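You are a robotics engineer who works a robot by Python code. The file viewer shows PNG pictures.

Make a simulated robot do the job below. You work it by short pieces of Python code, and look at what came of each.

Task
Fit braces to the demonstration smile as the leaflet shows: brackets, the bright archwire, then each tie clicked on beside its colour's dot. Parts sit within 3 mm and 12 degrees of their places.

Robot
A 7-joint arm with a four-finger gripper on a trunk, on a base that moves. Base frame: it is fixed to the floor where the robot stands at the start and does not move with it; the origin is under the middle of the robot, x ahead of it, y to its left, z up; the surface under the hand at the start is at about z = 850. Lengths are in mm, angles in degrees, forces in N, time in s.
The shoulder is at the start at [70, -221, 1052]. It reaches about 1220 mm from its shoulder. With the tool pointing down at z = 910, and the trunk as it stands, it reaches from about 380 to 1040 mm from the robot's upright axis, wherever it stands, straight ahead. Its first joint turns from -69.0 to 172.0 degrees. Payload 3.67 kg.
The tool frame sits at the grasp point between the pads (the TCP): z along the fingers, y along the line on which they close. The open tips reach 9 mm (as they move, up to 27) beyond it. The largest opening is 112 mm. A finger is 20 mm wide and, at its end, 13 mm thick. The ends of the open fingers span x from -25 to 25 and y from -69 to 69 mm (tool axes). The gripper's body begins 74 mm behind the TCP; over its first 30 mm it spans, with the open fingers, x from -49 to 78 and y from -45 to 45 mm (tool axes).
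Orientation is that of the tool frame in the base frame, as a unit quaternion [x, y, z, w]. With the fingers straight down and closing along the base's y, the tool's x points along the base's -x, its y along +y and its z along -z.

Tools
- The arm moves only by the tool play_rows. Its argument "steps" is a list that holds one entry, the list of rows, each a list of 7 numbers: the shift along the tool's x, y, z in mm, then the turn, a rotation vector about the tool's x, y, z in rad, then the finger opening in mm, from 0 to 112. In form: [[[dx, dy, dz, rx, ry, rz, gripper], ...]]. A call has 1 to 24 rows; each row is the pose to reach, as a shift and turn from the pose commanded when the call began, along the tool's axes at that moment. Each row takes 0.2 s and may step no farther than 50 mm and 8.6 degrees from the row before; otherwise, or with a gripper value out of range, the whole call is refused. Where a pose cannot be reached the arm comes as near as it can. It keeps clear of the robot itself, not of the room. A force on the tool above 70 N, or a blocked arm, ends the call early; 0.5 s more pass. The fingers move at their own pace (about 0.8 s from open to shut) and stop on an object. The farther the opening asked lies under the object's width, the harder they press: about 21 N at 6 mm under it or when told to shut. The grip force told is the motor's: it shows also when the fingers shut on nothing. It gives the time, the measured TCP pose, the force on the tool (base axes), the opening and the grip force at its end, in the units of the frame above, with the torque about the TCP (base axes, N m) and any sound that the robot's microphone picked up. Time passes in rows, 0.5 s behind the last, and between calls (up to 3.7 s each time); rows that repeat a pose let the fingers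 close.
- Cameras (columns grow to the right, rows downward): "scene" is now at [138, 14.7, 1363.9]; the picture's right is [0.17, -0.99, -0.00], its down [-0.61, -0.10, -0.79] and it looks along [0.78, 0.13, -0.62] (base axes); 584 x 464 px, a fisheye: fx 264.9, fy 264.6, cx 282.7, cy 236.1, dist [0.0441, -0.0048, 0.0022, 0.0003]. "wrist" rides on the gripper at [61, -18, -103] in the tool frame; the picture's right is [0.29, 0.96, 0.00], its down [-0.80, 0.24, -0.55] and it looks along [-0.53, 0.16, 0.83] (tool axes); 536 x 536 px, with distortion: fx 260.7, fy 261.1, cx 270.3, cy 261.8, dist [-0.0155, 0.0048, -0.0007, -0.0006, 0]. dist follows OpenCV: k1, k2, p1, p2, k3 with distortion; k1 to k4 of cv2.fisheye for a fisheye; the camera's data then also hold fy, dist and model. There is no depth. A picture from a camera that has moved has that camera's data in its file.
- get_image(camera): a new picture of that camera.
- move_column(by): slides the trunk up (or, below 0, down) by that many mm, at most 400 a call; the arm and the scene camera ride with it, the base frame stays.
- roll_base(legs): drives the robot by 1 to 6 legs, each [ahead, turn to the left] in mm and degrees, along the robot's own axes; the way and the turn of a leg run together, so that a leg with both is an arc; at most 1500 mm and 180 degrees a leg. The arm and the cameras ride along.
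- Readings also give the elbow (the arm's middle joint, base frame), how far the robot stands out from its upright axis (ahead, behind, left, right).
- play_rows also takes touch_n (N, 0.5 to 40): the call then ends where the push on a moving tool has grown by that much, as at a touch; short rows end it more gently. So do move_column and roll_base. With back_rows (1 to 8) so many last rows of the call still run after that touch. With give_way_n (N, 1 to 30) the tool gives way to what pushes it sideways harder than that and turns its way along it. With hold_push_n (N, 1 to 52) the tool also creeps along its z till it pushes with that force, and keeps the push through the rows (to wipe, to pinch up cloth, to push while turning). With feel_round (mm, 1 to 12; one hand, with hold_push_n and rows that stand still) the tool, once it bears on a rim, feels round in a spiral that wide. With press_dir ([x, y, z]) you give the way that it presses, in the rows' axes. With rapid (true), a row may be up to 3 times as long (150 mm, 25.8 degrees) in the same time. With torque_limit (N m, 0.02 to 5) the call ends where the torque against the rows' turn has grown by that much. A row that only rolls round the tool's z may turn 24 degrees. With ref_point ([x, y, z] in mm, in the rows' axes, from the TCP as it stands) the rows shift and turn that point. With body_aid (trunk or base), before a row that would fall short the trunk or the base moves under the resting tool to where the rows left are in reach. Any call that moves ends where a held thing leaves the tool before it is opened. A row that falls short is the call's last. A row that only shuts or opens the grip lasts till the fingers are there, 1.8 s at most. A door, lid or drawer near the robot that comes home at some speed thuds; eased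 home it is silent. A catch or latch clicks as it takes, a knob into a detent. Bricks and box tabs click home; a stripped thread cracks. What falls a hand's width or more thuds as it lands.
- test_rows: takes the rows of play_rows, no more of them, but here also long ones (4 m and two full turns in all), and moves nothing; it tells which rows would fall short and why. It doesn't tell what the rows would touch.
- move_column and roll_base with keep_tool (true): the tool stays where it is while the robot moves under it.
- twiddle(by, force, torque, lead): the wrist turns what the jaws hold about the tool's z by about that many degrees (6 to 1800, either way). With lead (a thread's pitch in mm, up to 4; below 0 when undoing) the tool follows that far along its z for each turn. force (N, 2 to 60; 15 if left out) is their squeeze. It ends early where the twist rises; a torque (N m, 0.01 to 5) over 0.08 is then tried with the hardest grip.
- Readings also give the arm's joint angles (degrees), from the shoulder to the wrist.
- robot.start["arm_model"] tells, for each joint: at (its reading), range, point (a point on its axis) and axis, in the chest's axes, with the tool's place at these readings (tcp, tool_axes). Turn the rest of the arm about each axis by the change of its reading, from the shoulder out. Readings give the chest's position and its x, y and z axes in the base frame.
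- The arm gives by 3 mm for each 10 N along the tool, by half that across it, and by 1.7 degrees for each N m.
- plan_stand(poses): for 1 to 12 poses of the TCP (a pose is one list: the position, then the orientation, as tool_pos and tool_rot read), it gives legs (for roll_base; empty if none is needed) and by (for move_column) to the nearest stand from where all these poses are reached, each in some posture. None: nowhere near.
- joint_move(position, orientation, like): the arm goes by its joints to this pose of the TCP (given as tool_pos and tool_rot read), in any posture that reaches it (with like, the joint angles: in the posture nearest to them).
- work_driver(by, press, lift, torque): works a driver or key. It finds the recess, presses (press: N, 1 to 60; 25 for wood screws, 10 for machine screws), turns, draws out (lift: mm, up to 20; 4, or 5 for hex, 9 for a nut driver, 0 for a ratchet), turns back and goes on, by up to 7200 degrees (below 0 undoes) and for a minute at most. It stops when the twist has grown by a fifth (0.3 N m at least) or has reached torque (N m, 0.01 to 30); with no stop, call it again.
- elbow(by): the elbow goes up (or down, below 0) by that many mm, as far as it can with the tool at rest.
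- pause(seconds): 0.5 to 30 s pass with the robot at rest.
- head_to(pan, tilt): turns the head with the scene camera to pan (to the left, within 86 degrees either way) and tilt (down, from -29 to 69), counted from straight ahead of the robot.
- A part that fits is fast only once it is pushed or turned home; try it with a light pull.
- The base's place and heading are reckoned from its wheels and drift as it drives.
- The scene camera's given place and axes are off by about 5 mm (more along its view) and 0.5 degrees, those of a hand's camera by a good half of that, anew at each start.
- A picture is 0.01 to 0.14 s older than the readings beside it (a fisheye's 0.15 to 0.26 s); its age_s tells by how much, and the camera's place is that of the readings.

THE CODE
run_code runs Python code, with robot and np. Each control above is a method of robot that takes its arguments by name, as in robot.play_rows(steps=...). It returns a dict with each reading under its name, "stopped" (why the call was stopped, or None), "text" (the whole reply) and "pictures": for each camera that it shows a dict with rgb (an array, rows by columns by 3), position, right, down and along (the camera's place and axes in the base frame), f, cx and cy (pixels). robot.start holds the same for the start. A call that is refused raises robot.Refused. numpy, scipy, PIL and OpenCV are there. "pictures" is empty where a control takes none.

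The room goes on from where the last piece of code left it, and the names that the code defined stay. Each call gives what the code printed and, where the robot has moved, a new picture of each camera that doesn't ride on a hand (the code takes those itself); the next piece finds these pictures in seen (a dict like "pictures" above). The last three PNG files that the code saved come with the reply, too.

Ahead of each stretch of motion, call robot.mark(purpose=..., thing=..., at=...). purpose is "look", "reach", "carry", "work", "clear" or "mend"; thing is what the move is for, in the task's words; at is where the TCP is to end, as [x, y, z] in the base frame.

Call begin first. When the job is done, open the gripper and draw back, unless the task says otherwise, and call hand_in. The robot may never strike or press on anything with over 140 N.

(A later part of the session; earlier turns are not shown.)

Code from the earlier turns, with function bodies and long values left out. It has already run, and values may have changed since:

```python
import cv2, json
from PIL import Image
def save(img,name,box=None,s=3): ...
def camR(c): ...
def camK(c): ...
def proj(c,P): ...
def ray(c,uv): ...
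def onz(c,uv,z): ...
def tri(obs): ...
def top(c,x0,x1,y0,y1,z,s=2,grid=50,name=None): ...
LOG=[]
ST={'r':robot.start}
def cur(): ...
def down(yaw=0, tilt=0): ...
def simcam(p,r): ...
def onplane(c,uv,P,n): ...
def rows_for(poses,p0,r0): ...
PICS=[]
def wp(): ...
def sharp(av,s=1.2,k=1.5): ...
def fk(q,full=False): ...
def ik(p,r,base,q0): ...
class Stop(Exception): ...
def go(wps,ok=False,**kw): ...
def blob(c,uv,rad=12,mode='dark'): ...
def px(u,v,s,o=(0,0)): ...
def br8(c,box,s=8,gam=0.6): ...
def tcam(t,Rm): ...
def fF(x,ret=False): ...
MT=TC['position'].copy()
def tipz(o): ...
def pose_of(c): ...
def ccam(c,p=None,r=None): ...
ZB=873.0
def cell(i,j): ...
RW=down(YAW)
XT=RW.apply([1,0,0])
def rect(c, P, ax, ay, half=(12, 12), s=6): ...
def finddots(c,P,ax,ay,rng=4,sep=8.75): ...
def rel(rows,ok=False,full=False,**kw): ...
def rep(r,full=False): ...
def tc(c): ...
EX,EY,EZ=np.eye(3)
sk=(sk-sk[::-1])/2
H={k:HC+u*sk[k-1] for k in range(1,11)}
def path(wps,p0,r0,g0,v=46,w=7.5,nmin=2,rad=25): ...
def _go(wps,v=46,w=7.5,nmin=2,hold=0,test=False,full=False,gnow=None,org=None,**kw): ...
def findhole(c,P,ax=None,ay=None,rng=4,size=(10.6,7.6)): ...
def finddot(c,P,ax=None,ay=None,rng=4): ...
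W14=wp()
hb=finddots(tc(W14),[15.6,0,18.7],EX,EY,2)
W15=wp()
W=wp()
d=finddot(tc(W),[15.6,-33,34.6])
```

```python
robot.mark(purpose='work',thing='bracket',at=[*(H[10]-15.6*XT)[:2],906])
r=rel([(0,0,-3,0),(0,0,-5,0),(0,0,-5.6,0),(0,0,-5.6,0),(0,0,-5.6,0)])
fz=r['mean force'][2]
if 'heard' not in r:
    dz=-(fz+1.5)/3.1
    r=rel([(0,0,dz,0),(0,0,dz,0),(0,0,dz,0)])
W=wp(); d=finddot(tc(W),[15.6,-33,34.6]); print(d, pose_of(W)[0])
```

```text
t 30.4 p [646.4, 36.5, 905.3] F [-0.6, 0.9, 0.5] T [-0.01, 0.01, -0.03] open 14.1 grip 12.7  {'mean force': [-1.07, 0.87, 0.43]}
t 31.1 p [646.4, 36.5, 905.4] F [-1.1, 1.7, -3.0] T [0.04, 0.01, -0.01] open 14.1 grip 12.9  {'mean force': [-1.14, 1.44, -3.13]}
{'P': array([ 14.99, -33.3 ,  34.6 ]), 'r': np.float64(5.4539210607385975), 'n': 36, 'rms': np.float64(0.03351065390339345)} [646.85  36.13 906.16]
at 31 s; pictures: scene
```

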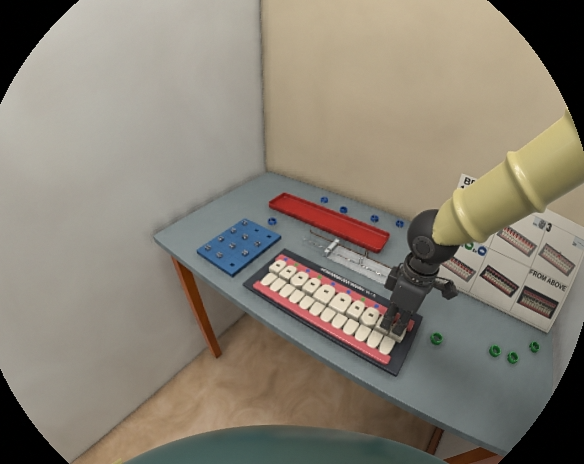

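```python
ZSEAT=906.0
CO=np.array([1.2,-0.6,0])
def bestpose():
    c=wp(); return pose_of(c)
def release(g=24):
    robot.mark(purpose='clear',thing='bracket',at=[float(v) for v in cur()[0]+[0,0,30]])
    r=rel([(0,0,0.3,g)])
    if 'heard' in r: raise Stop('heard '+r['heard'])
def fetch(ij,g=24):
    p,r=bestpose(); B=cell(*ij)+CO
    tg=B-15*XT; tg[2]=910
    robot.mark(purpose='reach',thing='bracket',at=[*tg[:2],891])
    d=tg-p; d[2]=0; u=d/np.linalg.norm(d)
    a=p+[0,0,18]; b=p+u*30; b[2]=936; c=tg-u*35; c[2]=934; e=tg+[0,0,10]
    r=go([(a,RW,g),(b,RW,g),(c,RW,g),(e,RW,g),(tg,RW,g)],org=(p,r))
    if 'heard' in r: raise Stop('heard '+r['heard'])
    W=wp(); p,r=pose_of(W); T=tc(W); z=p[2]-ZB
    f=finddots(T,[15,0,z],EX,EY,4)
    print('bracket',f['P'],'sep',round(f['sep'],2),'ang',round(f['ang'],1),'score',round(f['score'],2))
    return W,f,z
def pick(f,z):
    assert f['score']>0.25 and abs(f['sep']-8.7)<0.7 and abs(f['ang'])<4
    dx,dy,dz=f['P'][0]-15,f['P'][1],z-18.3
    r=rel([(dx*0.8,dy*0.8,dz*0.45,23),(dx,dy,dz*0.85,22),(dx,dy,dz,21),(dx,dy,dz,5),(dx,dy,dz,5)])
    assert 12.5<r['opening']<15.5
    W=wp(); hb=finddots(tc(W),[15.3,0,18.7],EX,EY,3); print('held',hb['P'],round(hb['sep'],2),round(hb['ang'],1),round(hb['score'],2))
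    return W,hb
release()
Wf,f,z=fetch((1,0))
Wp,hb=pick(f,z)
Image.fromarray(np.hstack([cv2.resize(Wf['rgb'][120:320,180:380],None,fx=3,fy=3,interpolation=cv2.INTER_CUBIC),cv2.resize(Wp['rgb'][120:320,180:380],None,fx=3,fy=3,interpolation=cv2.INTER_CUBIC)])).save('a.png')
```

```text
t 31.8 p [646.8, 35.4, 907.0] F [0.0, -0.6, 0.0] T [0.01, -0.03, 0.01] open 23.5 grip 0.1  
t 34.9 p [696.0, 479.7, 909.1] F [1.2, -0.3, -0.2] T [-0.02, -0.03, 0.0] open 23.5 grip 0.1  
bracket [15.56 -1.88 36.6 ] sep 8.75 ang 0.8 score 0.73
t 36.4 p [698.2, 478.3, 890.5] F [-1.0, 0.8, 3.1] T [-0.03, 0.03, -0.03] open 14.1 grip 18.9  {'mean force': [-1.0, -0.36, 2.38]}
held [14.74  0.   18.7 ] 9.0 0.8 0.9
at 36 s; pictures: scene, a.png
```

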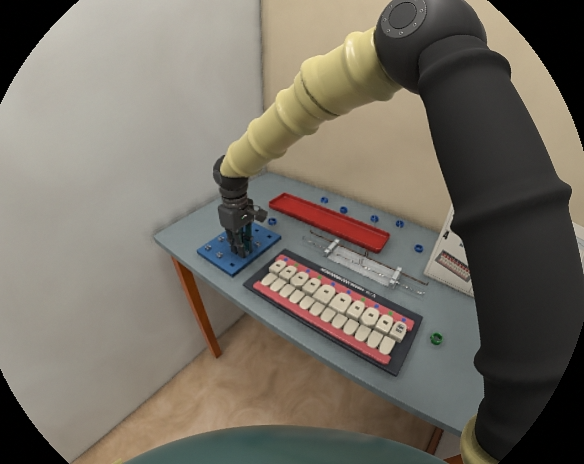

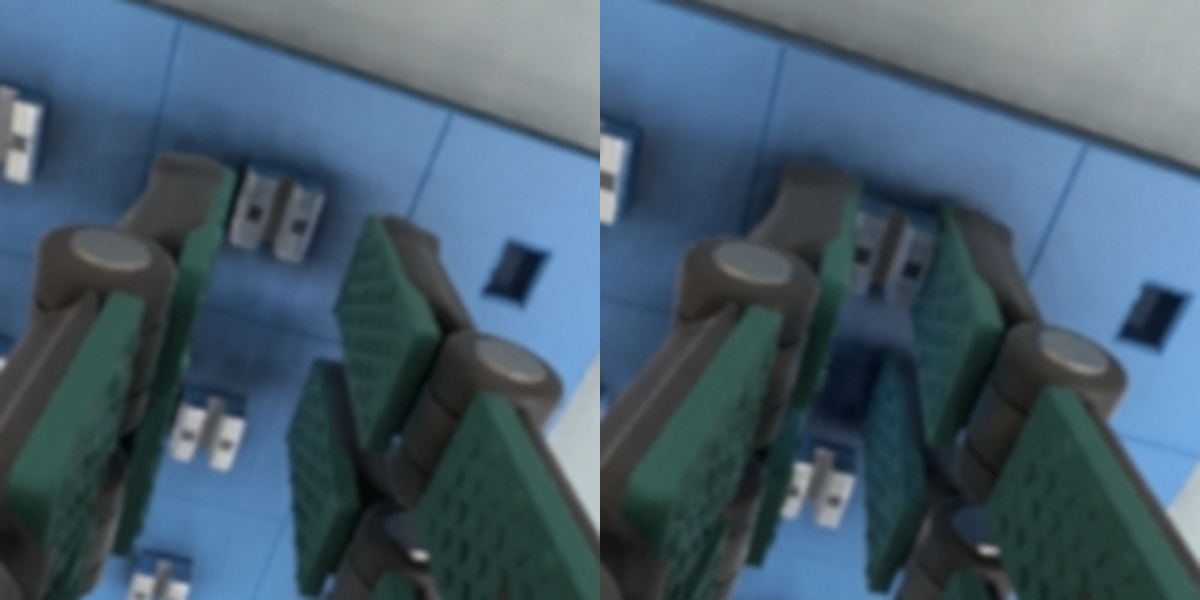

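```python
def heldpose(W,hb,nb=True):
    T=tc(W); p,r=pose_of(W); z=p[2]-ZB; zs=[z]
    if nb:
        a=finddots(T,[hb['P'][0],0,18.7],EX,EY,2); b=finddots(T,[hb['P'][0]-52,0,18.7],EX,EY,2.5//1 and 3)
        dd=np.linalg.norm(a['P']-b['P']); zz=MT[2]+(18.7-MT[2])*51.88/dd
        if b['score']>0.2 and abs(zz-z)<2.5: zs+= [zz]
    z=np.mean(zs); q=MT+(hb['P']-MT)*(z-MT[2])/(18.7-MT[2]); print('held depth',np.round(zs,2),q); return q
HO=np.array([0,0,0.])
def carry(k,q):
    p,r=bestpose()
    tg=H[k]+HO-q[0]*XT; tg[2]=875.3+12+q[2]+11.5
    robot.mark(purpose='carry',thing='bracket',at=[*tg[:2],906])
    d=tg-p; d[2]=0; u=d/np.linalg.norm(d)
    a=p+[0,0,26]; b=p+u*22; b[2]=938; c=tg-u*30; c[2]=938; e=tg+[0,0,11]
    r=go([(a,RW,5),(b,RW,5),(c,RW,5),(e,RW,5),(tg,RW,5)],org=(p,r))
    if 'heard' in r: raise Stop('heard '+r['heard'])
def aim(k,q,show=False):
    W=wp(); T=tc(W); p,r=pose_of(W); zt=p[2]-875.3
    hb=finddots(T,q,EX,EY,2)
    out={}
    for it in range(2):
        d=finddot(T,[q[0],-33.3,zt+3.8]); 
        if k<10:
            L=sk[k-1]-sk[k]; nb=finddots(T,[d['P'][0]+L,d['P'][1]+33.3,zt-12.1],EX,EY,3)
    print('zt',round(zt,2),'held',hb['P'],round(hb['ang'],1),'dot',d['P'],'r',round(d['r'],3),d['n'],'nb',nb['P']-[L,0,0],round(nb['score'],2),round(nb['ang'],1),'rot',np.degrees((r.inv()*RW).as_rotvec()))
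    if show: save(W['rgb'],'a.png',(160,60,400,300),4)
    return W,hb,d,nb,L,zt
q=heldpose(Wp,hb)
carry(9,q)
A=aim(9,q,True)
```

```text
held depth [18.42 18.26] [14.87 -0.05 18.34]
t 39.5 p [652.2, 66.6, 915.9] F [0.7, 0.4, 0.0] T [-0.05, -0.01, -0.03] open 14.1 grip 19.1  
zt 41.01 held [15.   -0.05 18.34] -0.0 dot [ 11.8  -32.13  44.81] r 5.489 36 nb [12.11  0.92 28.91] 0.68 0.8 rot [ 0.06 -0.1   0.3 ]
at 40 s; pictures: scene, a.png
```

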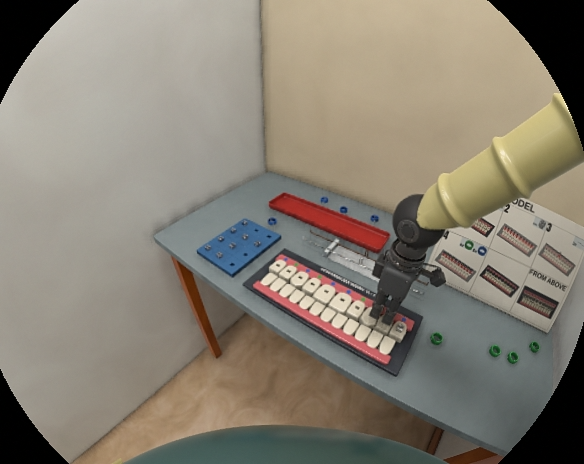

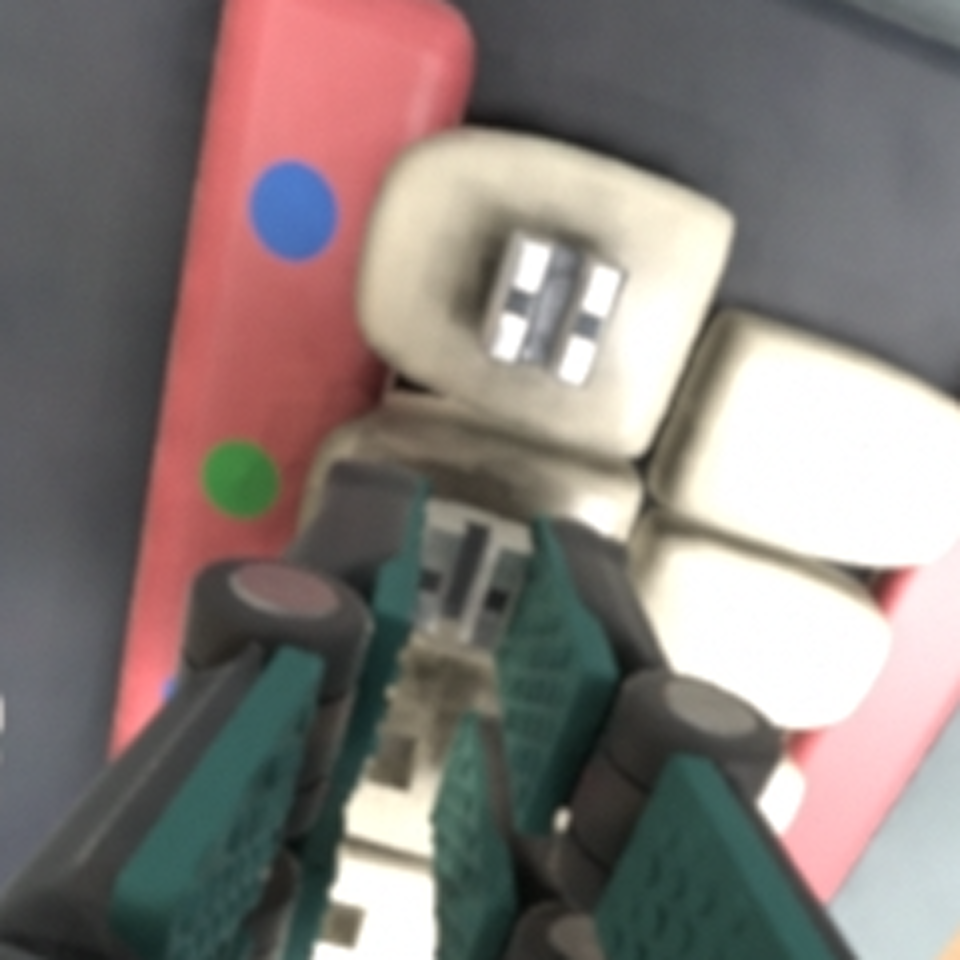

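```python
def aim(k,q,show=False):
    W=wp(); T=tc(W); p,r=pose_of(W); zt=p[2]-875.3; z0=zt
    hb=finddots(T,q,EX,EY,2); L=sk[k-1]-sk[k]
    d=finddot(T,[q[0],-33.3,zt+3.8]); d2=finddot(T,[d['P'][0]+L,-33.3,zt+3.8])
    dd=np.linalg.norm(d['P']-d2['P']); zv=MT[2]+(zt+3.8-MT[2])*L/dd-3.8
    if abs(zv-zt)<2.5: zt=0.4*zt+0.6*zv
    d=finddot(T,[d['P'][0],d['P'][1],zt+3.8]); d2=finddot(T,[d['P'][0]+L,d['P'][1],zt+3.8])
    nb=finddots(T,[d['P'][0]+L,d['P'][1]+33.3,zt-12.1],EX,EY,3)
    hx=np.mean([d['P'][0]+0.35,d2['P'][0]-L+0.2,nb['P'][0]-L]); hy=d['P'][1]+33.3
    e=np.array([hx-hb['P'][0],hy-hb['P'][1],zt-12-q[2]])
    print('zt',round(z0,2),round(zv,2),'held',hb['P'][:2],round(hb['ang'],1),'dot',d['P'][:2],d2['P'][:2]-[L,0],'nb',nb['P'][:2]-[L,0],round(nb['score'],2),'err',e)
    if show: save(W['rgb'],'a.png',(160,60,400,300),4)
    return e
def heard(r): return r.get('heard','')
def insert(k,q):
    for t in range(4):
        e=aim(k,q)
        if np.abs(e[:2]).max()>0.9 and t<3:
            rel([(e[0]*0.7,e[1]*0.7,0,5),(e[0],e[1],0,5)]); continue
        dx,dy,dz=e
        robot.mark(purpose='work',thing='bracket',at=[*(H[k]-15*XT)[:2],906])
        r=rel([(dx,dy,0.8,5),(dx,dy,dz*0.3,5),(dx,dy,dz*0.6,5),(dx,dy,dz-1,5)],touch_n=6)
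        if not r['stopped']: return True
        e=aim(k,q)
        if e[2]<3: return True
        robot.mark(purpose='mend',thing='bracket',at=[*(H[k]-15*XT)[:2],906])
        rel([(e[0]*0.5,e[1]*0.5,-1,5),(e[0],e[1],-1.2,5)])
    return False
def press(g=5,depth=7.8,pull=True):
    r=rel([(0,0,depth*0.35,g),(0,0,depth*0.7,g),(0,0,depth,g),(0,0,depth,g),(0,0,depth,g)])
    n=0
    while 'snap' not in heard(r) and r['mean force'][2]<27 and n<2:
        dz=min(3,(29-r['mean force'][2])/3.1); r=rel([(0,0,dz,g)]*3); n+=1
    if 'snap' not in heard(r): raise Stop('no snap')
    dz=-r['mean force'][2]/3.3
    r=rel([(0,0,dz*0.55,g),(0,0,dz*0.9,g),(0,0,dz,g),(0,0,dz,g),(0,0,dz,g)])
    if heard(r): raise Stop(heard(r))
    if pull and r['mean force'][2]>-1.2:
        dz=-(r['mean force'][2]+1.6)/4.5
        r=rel([(0,0,dz,g)]*3)
        if heard(r): raise Stop(heard(r))
    return r
if insert(9,q): press()
```

```text
zt 41.01 39.74 held [15.   -0.05] -0.0 dot [ 12.04 -32.06] [ 12.17 -31.75] nb [12.22  0.86] 0.72 err [-2.67  1.29  9.91]
t 40.1 p [650.5, 71.7, 915.9] F [0.7, 0.2, 0.1] T [0.01, -0.01, 0.0] open 14.1 grip 18.8  
zt 40.49 40.16 held [14.94 -0.05] 0.8 dot [ 15.07 -33.07] [ 15.09 -32.73] nb [15.13 -0.14] 0.78 err [0.35 0.28 9.95]
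t 41.2 p [651.5, 71.0, 906.5] F [1.2, -1.9, 0.9] T [-0.06, -0.02, 0.07] open 14.1 grip 18.9  
t 42.2 p [652.1, 69.0, 906.3] F [1.5, -4.9, 21.2] T [-0.11, 0.0, 0.09] open 14.1 grip 18.5  {'mean force': [1.2, -4.92, 20.95], 'heard': 'snap'}
t 43.3 p [652.2, 68.9, 906.4] F [-0.4, 0.4, 3.5] T [-0.03, 0.01, 0.0] open 14.1 grip 19.0  {'mean force': [-0.27, -0.76, 3.19]}
t 44.1 p [652.2, 68.9, 906.4] F [-0.8, 0.1, 0.2] T [0.02, 0.03, 0.14] open 14.1 grip 19.3  {'mean force': [-0.35, 0.83, 0.29]}
at 44 s; pictures: scene
```

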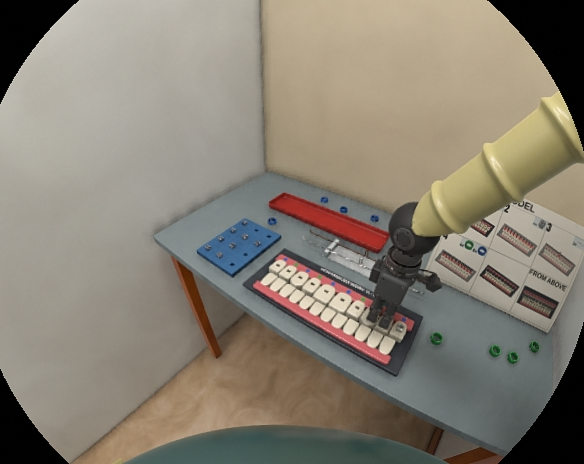

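```python
def press(g=5,depth=7.8,pull=True):
    r=rel([(0,0,depth*0.35,g),(0,0,depth*0.7,g),(0,0,depth,g),(0,0,depth,g),(0,0,depth,g)])
    n=0
    while 'snap' not in heard(r) and r['mean force'][2]<27 and n<2:
        dz=min(3,(29-r['mean force'][2])/3.1); r=rel([(0,0,dz,g)]*3); n+=1
    if 'snap' not in heard(r): raise Stop('no snap')
    dz=-r['mean force'][2]/2.95
    r=rel([(0,0,dz*0.55,g),(0,0,dz*0.9,g),(0,0,dz,g),(0,0,dz,g),(0,0,dz,g)])
    if heard(r): raise Stop(heard(r))
    if pull and r['mean force'][2]>-1.2:
        dz=-(r['mean force'][2]+1.8)/3.4
        r=rel([(0,0,dz,g)]*3)
        if heard(r): raise Stop(heard(r))
    return r
r=rel([(0,0,-0.6,5)]*3)
assert not heard(r)
HO=np.array([-0.8,2.2,0]); CO=np.array([2.5,-1.0,0])
def one(ij,k,nb=True):
    release()
    Wf,f,z=fetch(ij); Wp,hb=pick(f,z); q=heldpose(Wp,hb,nb)
    carry(k,q)
    if not insert(k,q): raise Stop('not in')
    press()
one((2,0),8)
```

```text
t 44.8 p [650.6, 70.8, 907.2] F [-0.3, -0.4, 1.1] T [-0.04, -0.03, -0.02] open 14.1 grip 18.8  {'mean force': [-0.02, -0.88, 0.39], 'heard': 'pop'}
Traceback (most recent call last):
  File "code35", line 17, in <module>
    assert not heard(r)
           ^^^^^^^^^^^^
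AssertionError
at 45 s; pictures: scene
```

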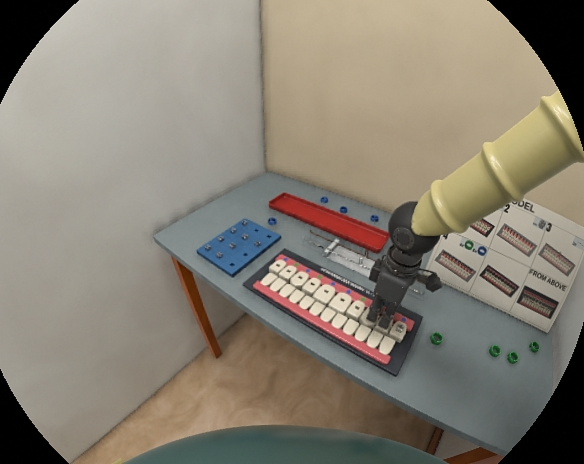

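```python
robot.mark(purpose='mend',thing='bracket',at=[*(H[9]-15*XT)[:2],906])
r=rel([(0,0,-3,5),(0,0,-5.5,5),(0,0,-5.5,5),(0.2,0,-2,5),(0.3,0,1,5),(0.4,0,4,5),(0.4,0,6.5,5),(0.4,0,8,5),(0.4,0,8,5),(0.4,0,8,5)])
assert 'snap' in heard(r)
dz=-r['mean force'][2]/2.95
r=rel([(0,0,dz*0.55,5),(0,0,dz*0.9,5),(0,0,dz,5),(0,0,dz,5),(0,0,dz,5)])
robot.mark(purpose='work',thing='bracket',at=[*(H[9]-15*XT)[:2],906])
for i in range(3):
    if heard(r) or r['mean force'][2]<-4.5: break
    r=rel([(0,0,-0.6,5)]*3)
```

```text
t 46.9 p [650.4, 69.5, 905.7] F [4.1, -1.4, 17.3] T [-0.12, 0.02, 0.05] open 14.1 grip 19.5  {'mean force': [3.4, -2.22, 18.37], 'heard': 'snap'}
t 48.0 p [650.4, 69.5, 905.8] F [1.8, 1.8, 0.7] T [-0.02, -0.04, 0.03] open 14.1 grip 19.3  {'mean force': [2.39, 2.16, 0.12]}
t 48.7 p [650.2, 69.1, 905.8] F [-0.5, 1.7, 0.5] T [0.04, 0.0, -0.02] open 14.1 grip 19.0  {'mean force': [0.02, 1.45, 0.63], 'heard': 'pop'}
at 49 s; pictures: scene
```

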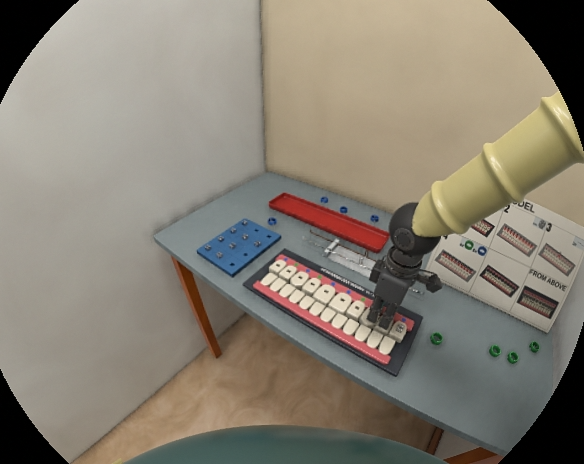

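```python
robot.mark(purpose='mend',thing='bracket',at=[*(H[9]-15*XT)[:2],906])
r=rel([(0,0,-3,5),(0,0,-5.5,5),(0,0,-5.5,5),(0,-0.1,-2,5),(0,-0.2,1,5),(0,-0.2,4,5),(0,-0.2,6.5,5),(0,-0.2,8,5),(0,-0.2,8,5),(0,-0.2,8,5)])
r=rel([(0,0,2,5),(0,0,3.5,5),(0,0,3.5,5),(0,0,3.5,5)])
dz=-r['mean force'][2]/3.15
r=rel([(0,0,dz*0.55,5),(0,0,dz*0.9,5),(0,0,dz,5),(0,0,dz,5),(0,0,dz,5)])
W=wp(); print(finddots(tc(W),q,EX,EY,2)['P'],finddot(tc(W),[15,-33,34.3]))
```

```text
t 50.8 p [650.3, 69.5, 905.7] F [-0.9, -2.1, 23.2] T [-0.14, 0.03, 0.01] open 14.1 grip 19.9  {'mean force': [-0.33, -2.11, 23.33], 'heard': 'snap'}
t 51.7 p [650.3, 69.5, 905.7] F [-0.2, -2.2, 31.1] T [-0.14, 0.07, 0.02] open 14.1 grip 18.6  {'mean force': [-0.18, -2.83, 31.48]}
t 52.8 p [650.3, 69.5, 905.8] F [0.7, 1.0, 5.0] T [-0.02, -0.01, 0.03] open 14.1 grip 19.1  {'mean force': [-0.57, -0.2, 5.1]}
[14.94  0.01 18.34] {'P': array([ 14.18, -33.27,  34.3 ]), 'r': np.float64(5.484047177927989), 'n': 36, 'rms': np.float64(0.03394151222119339)}
at 53 s; pictures: scene
```

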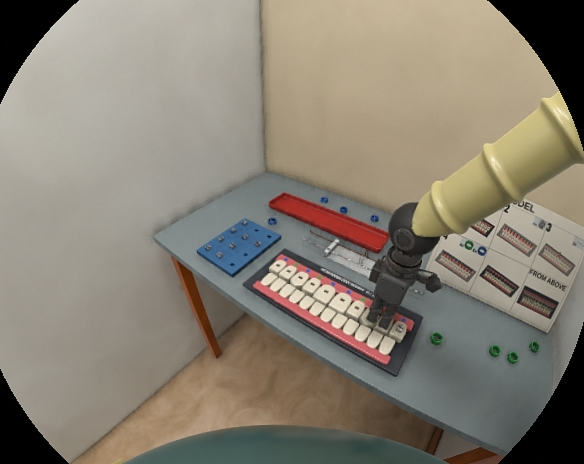

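```python
robot.mark(purpose='work',thing='bracket',at=[*(H[9]-15*XT)[:2],906])
r=rel([(0,0,-1.2,5),(0,0,-1.7,5),(0,0,-1.7,5),(0,0,-1.7,5)])
for i in range(3):
    if heard(r) or r['mean force'][2]<-1.3: break
    r=rel([(0,0,-0.3,5)]*3)
```

```text
t 53.7 p [650.3, 69.5, 905.8] F [1.8, -0.9, -0.7] T [-0.05, -0.04, 0.03] open 14.1 grip 19.4  {'mean force': [1.13, -2.23, 0.01]}
t 54.4 p [650.3, 70.0, 905.9] F [-0.7, -2.5, -0.1] T [-0.05, 0.02, -0.02] open 14.1 grip 19.1  {'mean force': [-1.31, -2.77, -0.24], 'heard': 'pop'}
at 54 s; pictures: scene
```

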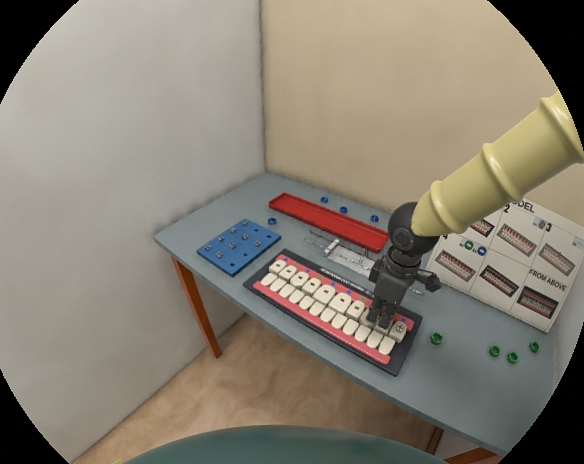

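```python
robot.mark(purpose='mend',thing='bracket',at=[*(H[9]-15*XT)[:2],906])
r=rel([(-0.1,0,-4,5),(-0.2,0,-7,5),(-0.2,0,-7,5),(-0.2,0,-3,5),(-0.2,0,-1,5)])
r=rel([(0,0,1.5*i,5) for i in range(1,10)],touch_n=19,full=True)
r=rep(robot.pause(seconds=0.5))
```

```text
t 55.7 p [650.4, 69.6, 906.9] F [-1.0, 0.4, 0.0] T [0.0, 0.08, 0.01] open 14.1 grip 18.8  
clock: 57.5
tool_pos: [652.1, 70.6, 905.0]
tool_rot: [-0.656, 0.755, -0.001, -0.001]
contact_force: [-2.8, -0.9, 1.1]
ft_torque: [0.01, 0.05, -0.08]
opening: 14.1
grip_force: 19.4
joint angles: [159.0, 15.0, 21.1, 137.6, -39.7, -33.8, -11.2]
elbow: [532.8, -197.8, 1509.6]
joints allow a turn about the tool's z of: [160.0, -190.0]
trunk travel left (down, up): [-500.0, 340.0]
robot x, y, heading: [147.0, 26.2, 20.6]
stands out: [555.0, 280.0, 300.0, 426.0]
chest position: [148.7, 25.9, 1051.4]
chest axes: [[0.9358, 0.3527, 0.0001], [-0.3527, 0.9358, 0.0001], [0.0, -0.0001, 1.0]]
head pan, tilt: [9.8, 38.1]
stops so far: 1
stopped in row 7: the force on the tool changed by as much as was asked; the commanded pose now lies on the row's line, as far along as the tool got
t 58.0 p [652.1, 70.6, 905.0] F [-3.1, 0.2, 0.5] T [0.0, 0.1, -0.04] open 14.1 grip 19.3  {'mean force': [-2.33, -0.48, 0.31]}
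at 58 s; pictures: scene
```

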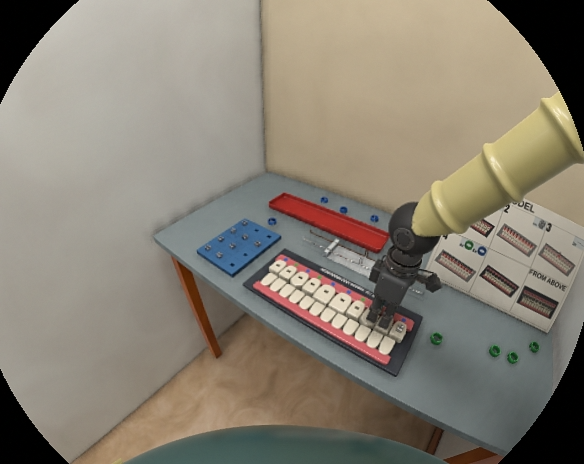

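```python
r=rel([(0,0.3,2.5,5),(0,0.4,5,5),(0,0.4,7,5),(0,0.4,7,5),(0,0.4,7,5),(0,0.4,7,5),(0,0.4,4,5),(0,0.4,1.5,5),(0,0.4,1,5),(0,0.4,1,5),(0,0.4,1,5)])
W=wp(); print(finddots(tc(W),q,EX,EY,2)['P'],finddot(tc(W),[15,-33,34.3]))
```

```text
t 60.3 p [651.6, 70.7, 905.0] F [0.3, -2.5, 3.3] T [-0.04, -0.03, 0.0] open 14.1 grip 18.8  {'mean force': [-0.31, -2.88, 2.98]}
[14.87  0.01 18.34] {'P': array([ 14.49, -33.25,  34.3 ]), 'r': np.float64(5.473577669174015), 'n': 36, 'rms': np.float64(0.027856150753477645)}
at 60 s; pictures: scene
```

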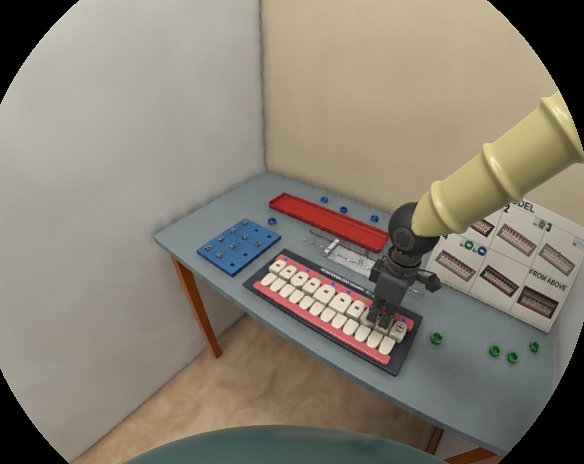

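```python
r=rel([(-0.4,0,3,5),(-0.6,0,6,5),(-0.7,0,8,5),(-0.7,0,8,5),(-0.7,0,8,5)])
W=wp(); print(finddots(tc(W),q,EX,EY,2)['P'],finddot(tc(W),[15,-33,34.3]))
```

```text
t 61.4 p [651.6, 70.7, 904.9] F [0.0, -5.3, 28.7] T [-0.09, 0.08, -0.04] open 14.1 grip 19.2  {'mean force': [0.82, -5.92, 28.72]}
[14.87  0.01 18.34] {'P': array([ 14.48, -33.23,  34.3 ]), 'r': np.float64(5.480870711756885), 'n': 36, 'rms': np.float64(0.02938842088213705)}
at 61 s; pictures: scene
```

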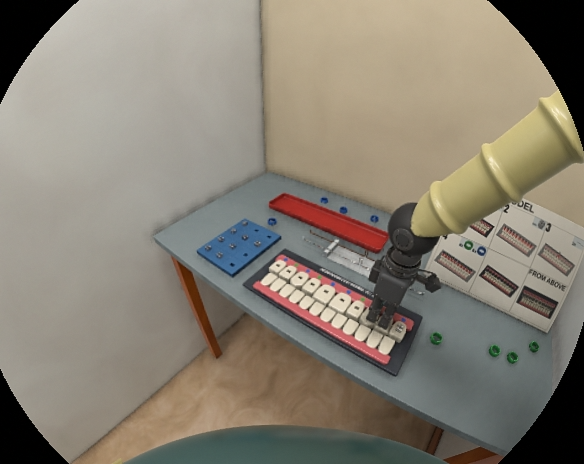

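```python
r=rel([(0.4,0,-4,5),(0.8,0,-7.5,5),(0.9,0,-8.8,5),(0.9,0,-8.8,5),(0.9,0,-8.8,5)])
fz=r['mean force'][2]
robot.mark(purpose='work',thing='bracket',at=[*(H[9]-15*XT)[:2],906])
r=rel([(0,0,-0.3*i,5) for i in range(1,10)],touch_n=max(1.5,fz+1.5),full=True)
W=wp(); print(finddots(tc(W),q,EX,EY,2)['P'],finddot(tc(W),[15,-33,34.3]))
```

```text
t 62.5 p [651.6, 70.8, 905.0] F [0.1, -0.9, 0.5] T [-0.06, -0.04, 0.01] open 14.1 grip 18.3  {'mean force': [0.73, -2.2, 1.57]}
clock: 64.5
tool_pos: [650.4, 69.1, 906.9]
tool_rot: [-0.656, 0.755, -0.001, 0.0]
contact_force: [-0.2, 0.2, -0.1]
ft_torque: [-0.03, -0.01, 0.03]
opening: 14.1
grip_force: 18.4
joint angles: [159.3, 15.0, 21.0, 137.7, -39.5, -33.7, -11.5]
elbow: [534.0, -194.7, 1511.5]
joints allow a turn about the tool's z of: [150.0, -190.0]
trunk travel left (down, up): [-500.0, 340.0]
robot x, y, heading: [147.0, 26.2, 20.6]
stands out: [554.0, 280.0, 300.0, 426.0]
chest position: [149.5, 26.6, 1051.5]
chest axes: [[0.9358, 0.3525, -0.0001], [-0.3525, 0.9358, 0.0003], [0.0002, -0.0002, 1.0]]
head pan, tilt: [9.8, 38.1]
stops so far: 1
[14.94  0.08 18.34] {'P': array([ 14.33, -32.84,  34.3 ]), 'r': np.float64(5.4277789227945545), 'n': 36, 'rms': np.float64(0.03997072366302962)}
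at 65 s; pictures: scene
```

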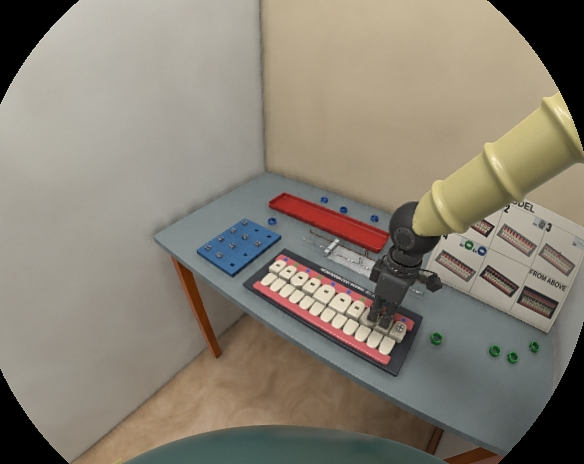

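```python
robot.mark(purpose='mend',thing='bracket',at=[*(H[9]-15*XT)[:2],906])
r=rel([(0,0,-3,5),(0,0,-5.5,5),(0,0,-5.5,5),(0,0,-2,5),(0.1,0,1,5),(0.2,0,4,5),(0.3,0,7,5),(0.4,0,9,5),(0.4,0,9,5),(0.4,0,9,5)])
W=wp(); print(finddots(tc(W),q,EX,EY,2)['P'],finddot(tc(W),[15,-33,34.3]))
```

```text
t 66.6 p [651.0, 69.8, 905.9] F [0.2, -1.3, 18.3] T [-0.1, 0.06, 0.01] open 14.1 grip 18.8  {'mean force': [-0.81, -0.26, 18.02], 'heard': 'snap'}
[14.94 -0.05 18.34] {'P': array([ 14.18, -33.28,  34.3 ]), 'r': np.float64(5.478982103539577), 'n': 36, 'rms': np.float64(0.03826651931648533)}
at 67 s; pictures: scene
```

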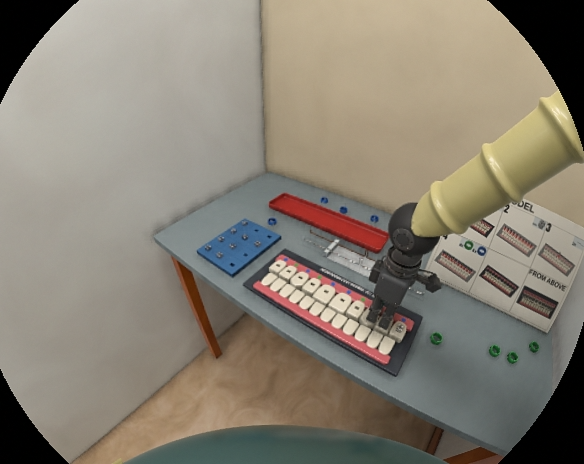

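```python
robot.mark(purpose='work',thing='bracket',at=[*(H[9]-15*XT)[:2],906])
r=rel([(0,0,-3,5),(0,0,-4.8,5),(0,0,-5.3,5),(0,0,-5.3,5),(0,0,-5.3,5)])
fz=r['mean force'][2]
if not heard(r):
    r=rel([(0,0,-0.3*i,5) for i in range(1,9)],touch_n=max(1.5,fz+1.2),full=True)
W=wp(); print(finddots(tc(W),q,EX,EY,2)['P'],finddot(tc(W),[15,-33,34.3]))
```

```text
t 67.7 p [651.1, 69.7, 905.9] F [-0.3, 0.5, 3.1] T [-0.05, 0.01, 0.01] open 14.1 grip 19.5  {'mean force': [-0.74, 1.1, 3.37]}
clock: 69.5
tool_pos: [651.1, 69.7, 905.9]
tool_rot: [-0.656, 0.755, 0.0, 0.0]
contact_force: [-1.4, 1.5, 0.6]
ft_torque: [0.06, 0.0, 0.0]
opening: 14.1
grip_force: 19.6
joint angles: [159.2, 14.8, 20.9, 137.7, -39.4, -33.4, -11.6]
elbow: [533.6, -194.2, 1511.0]
joints allow a turn about the tool's z of: [160.0, -190.0]
trunk travel left (down, up): [-500.0, 340.0]
robot x, y, heading: [147.0, 26.2, 20.6]
stands out: [554.0, 280.0, 300.0, 424.0]
chest position: [148.3, 25.5, 1051.4]
chest axes: [[0.9358, 0.3526, -0.0001], [-0.3526, 0.9358, 0.0002], [0.0002, -0.0001, 1.0]]
head pan, tilt: [9.8, 38.1]
stops so far: 1
[14.81  0.01 18.34] {'P': array([ 14.15, -33.28,  34.3 ]), 'r': np.float64(5.484122899528255), 'n': 36, 'rms': np.float64(0.04295994427381424)}
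at 70 s; pictures: scene
```

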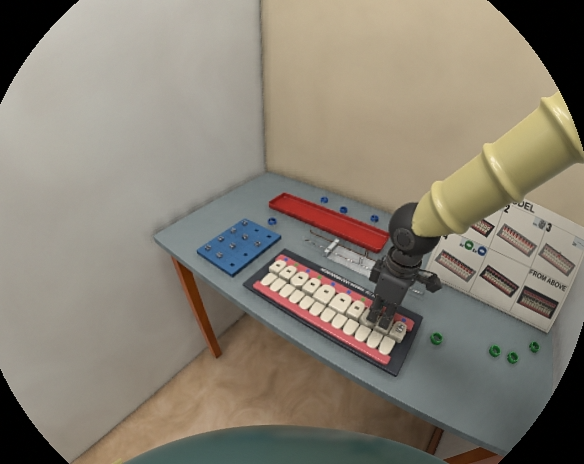

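```python
r=rel([(0,0,-0.3*i,5) for i in range(1,6)],touch_n=2,full=True)
W=wp(); print(finddots(tc(W),q,EX,EY,2)['P'],finddot(tc(W),[15,-33,34.3]))
```

```text
clock: 70.5
tool_pos: [651.1, 69.7, 905.9]
tool_rot: [-0.656, 0.755, 0.0, 0.0]
contact_force: [-0.9, 0.8, -0.1]
ft_torque: [0.02, -0.01, -0.02]
opening: 14.1
grip_force: 19.3
joint angles: [159.2, 14.8, 20.9, 137.7, -39.3, -33.4, -11.6]
elbow: [533.6, -194.2, 1511.0]
joints allow a turn about the tool's z of: [150.0, -190.0]
trunk travel left (down, up): [-500.0, 340.0]
robot x, y, heading: [147.0, 26.2, 20.6]
stands out: [554.0, 280.0, 300.0, 424.0]
chest position: [148.3, 25.5, 1051.4]
chest axes: [[0.9358, 0.3526, -0.0001], [-0.3526, 0.9358, 0.0003], [0.0002, -0.0002, 1.0]]
head pan, tilt: [9.8, 38.1]
stops so far: 1
stopped in row 3: the force on the tool changed by as much as was asked; the commanded pose now lies on the row's line, as far along as the tool got
[14.81  0.01 18.34] {'P': array([ 14.15, -33.29,  34.3 ]), 'r': np.float64(5.482305939683603), 'n': 36, 'rms': np.float64(0.042441776167807185)}
at 71 s; pictures: scene
```

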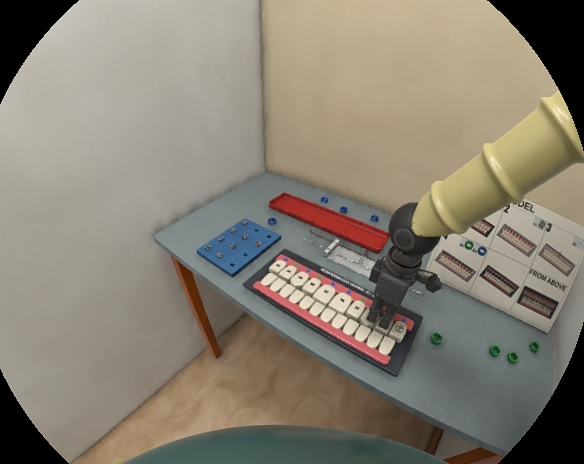

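```python
def pullcheck(fz,g=5,k=2.9):
    dz=-(fz-2.5)/k
    r=rel([(0,0,dz*0.55,g),(0,0,dz*0.88,g),(0,0,dz,g),(0,0,dz,g),(0,0,dz,g)])
    if heard(r): return False
    fz=r['mean force'][2]
    if fz<-1: return True
    r=rel([(0,0,-0.4*i,g) for i in range(1,12)],touch_n=max(1.5,fz+1.5))
    return bool(r['stopped']) and not heard(r)
def seatoff(q):
    W=wp(); b=finddots(tc(W),q,EX,EY,2)['P']; d=finddot(tc(W),[q[0],-33,q[2]+15.95])
    o=d['P'][:2]-b[:2]+[0.74,33.29]; print('   seat offset',o,'r',round(d['r'],3)); return o
def press(q,k,g=5):
    r=rel([(0,0,2.7,g),(0,0,5.4,g),(0,0,7.8,g),(0,0,7.8,g),(0,0,7.8,g)])
    for t in range(3):
        o=seatoff(q); fz=r['mean force'][2]
        if 'snap' in heard(r) and 'pop' not in heard(r):
            if pullcheck(fz): return True
            fz=0
        if t==2: break
        robot.mark(purpose='mend',thing='bracket',at=[*(H[k]-15*XT)[:2],906])
        s=-fz/2.9; a,b=np.clip(o,-0.6,0.6)
        r=rel([(0,0,s*0.6-2,g),(a,b,s-5.5,g),(a,b,s-5.5,g),(a,b,s-2,g),(a,b,s+1,g),(a,b,s+4,g),(a,b,s+6.5,g),(a,b,s+7.8,g),(a,b,s+7.8,g),(a,b,s+7.8,g)])
    raise Stop('not home')
def rep(r,full=False):
    ST['r']=r; LOG.append({k:v for k,v in r.items() if k!='pictures'})
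    if full: print(r['text']); return r
    extra={k:v for k,v in r.items() if k not in robot.start and k not in('pictures','text','stops so far',"joints allow a turn about the tool's z of") and not k.startswith('stopped')}
    print('t',r['clock'],'p',r['tool_pos'],'F',extra.pop('mean force',r['contact_force']),'open',r['opening'],'grip',r['grip_force'],('STOP '+r['stopped'][:48]) if r['stopped'] else '',extra if extra else '')
    return r
HO=np.array([-0.8,2.2,0]); CO=np.array([2.5,-1.0,0])
def one(ij,k,nb=True):
    global q
    release()
    Wf,f,z=fetch(ij); Wp,hb=pick(f,z); q=heldpose(Wp,hb,nb)
    carry(k,q)
    if not insert(k,q): raise Stop('not in')
    press(q,k)
one((2,0),8)
```

```text
t 71.2 p [651.5, 69.4, 906.3] F [-0.4, 0.1, 0.7] open 23.7 grip 0.3  
t 74.3 p [750.1, 468.1, 908.5] F [-0.5, -0.7, -0.1] open 23.7 grip 0.1  
bracket [13.19  1.12 35.81] sep 8.5 ang 0.8 score 0.76
t 75.9 p [749.0, 473.1, 890.0] F [-0.24, -0.03, 0.24] open 14.1 grip 15.6  
held [16.05  0.19 18.7 ] 8.88 1.6 0.8
held depth [17.87] [16.36  0.07 17.87]
t 79.0 p [654.7, 105.9, 918.8] F [0.3, 0.2, -0.3] open 14.1 grip 15.7  
zt 43.03 41.05 held [16.36  0.14] 1.6 dot [ 14.67 -34.83] [ 14.88 -34.75] nb [15.11 -1.9 ] 0.68 err [-1.29 -1.67 11.97]
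t 79.7 p [656.9, 109.5, 916.6] F [0.2, -0.3, -0.3] open 14.1 grip 15.8  
zt 41.16 40.21 held [16.36  0.07] 1.6 dot [ 17.88 -33.3 ] [ 17.96 -33.26] nb [18.13 -0.57] 0.72 err [ 1.82 -0.08 10.72]
t 80.2 p [655.4, 107.1, 916.7] F [-0.7, 0.4, 1.1] open 14.1 grip 16.4  
zt 42.14 41.13 held [16.36  0.14] 1.6 dot [ 16.21 -33.5 ] [ 16.31 -33.39] nb [16.39 -0.64] 0.67 err [ 0.13 -0.34 11.67]
t 81.6 p [657.0, 106.7, 911.9] F [-1.7, 1.1, -1.5] open 14.1 grip 16.0 STOP stopped in row 4: the force on the tool changed  
zt 36.74 36.11 held [16.42  0.14] 0.8 dot [ 15.19 -32.91] [ 15.25 -32.86] nb [15.38 -0.18] 0.66 err [-0.97  0.25  6.5 ]
t 82.1 p [657.0, 107.5, 914.6] F [0.2, 0.1, -0.1] open 14.1 grip 16.5  
zt 39.16 38.45 held [16.42  0.14] 0.8 dot [ 16.4  -32.39] [ 16.46 -32.28] nb [16.65  0.35] 0.69 err [0.27 0.78 8.87]
t 83.3 p [655.9, 107.2, 906.8] F [0.5, 1.4, 0.4] open 14.1 grip 16.0  
t 84.4 p [655.5, 106.7, 904.7] F [-0.21, -1.85, 23.93] open 14.1 grip 16.3  
   seat offset [-0.02 -0.2 ] r 5.436
t 86.5 p [655.6, 106.9, 904.7] F [-2.74, -3.48, 20.73] open 14.1 grip 16.7  
   seat offset [ 0.27 -0.25] r 5.448
t 88.6 p [655.7, 106.9, 904.7] F [-1.28, -6.3, 23.07] open 14.1 grip 16.1  
   seat offset [ 0.18 -0.14] r 5.441
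Traceback (most recent call last):
  File "code46", line 39, in <module>
    one((2,0),8)
    ~~~^^^^^^^^^
  File "code46", line 38, in one
    press(q,k)
    ~~~~~^^^^^
  File "code46", line 24, in press
    raise Stop('not home')
Stop: not home
at 89 s; pictures: scene
```

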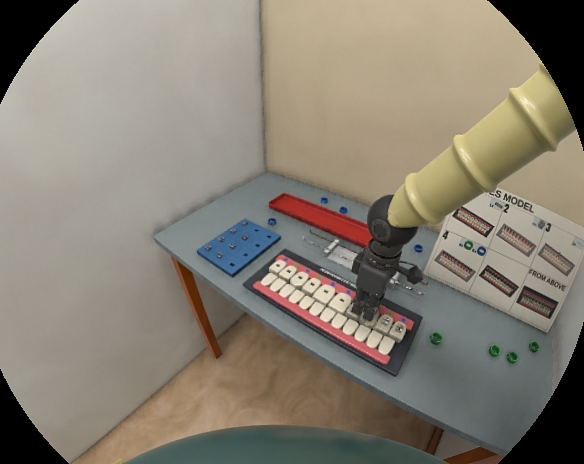

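```python
Wa=wp()
r=rel([(0.4,-0.1,2,5),(0.7,-0.2,3.5,5),(0.7,-0.2,3.5,5),(0.7,-0.2,3.5,5)])
o=seatoff(q); Wb=PICS[-1]
def crop(W,box=(220,140,340,260),s=5): return cv2.resize(W['rgb'][box[1]:box[3],box[0]:box[2]],None,fx=s,fy=s,interpolation=cv2.INTER_CUBIC)
Image.fromarray(np.hstack([crop(W14),crop(Wa),crop(Wb)])).save('a.png')
save(Wb['rgb'],'b.png',(160,20,400,300),4)
```

```text
t 89.5 p [655.7, 106.9, 904.7] F [-0.66, -2.51, 31.55] open 14.1 grip 15.7  
   seat offset [ 0.17 -0.15] r 5.439
at 90 s; pictures: scene, a.png, b.png
```

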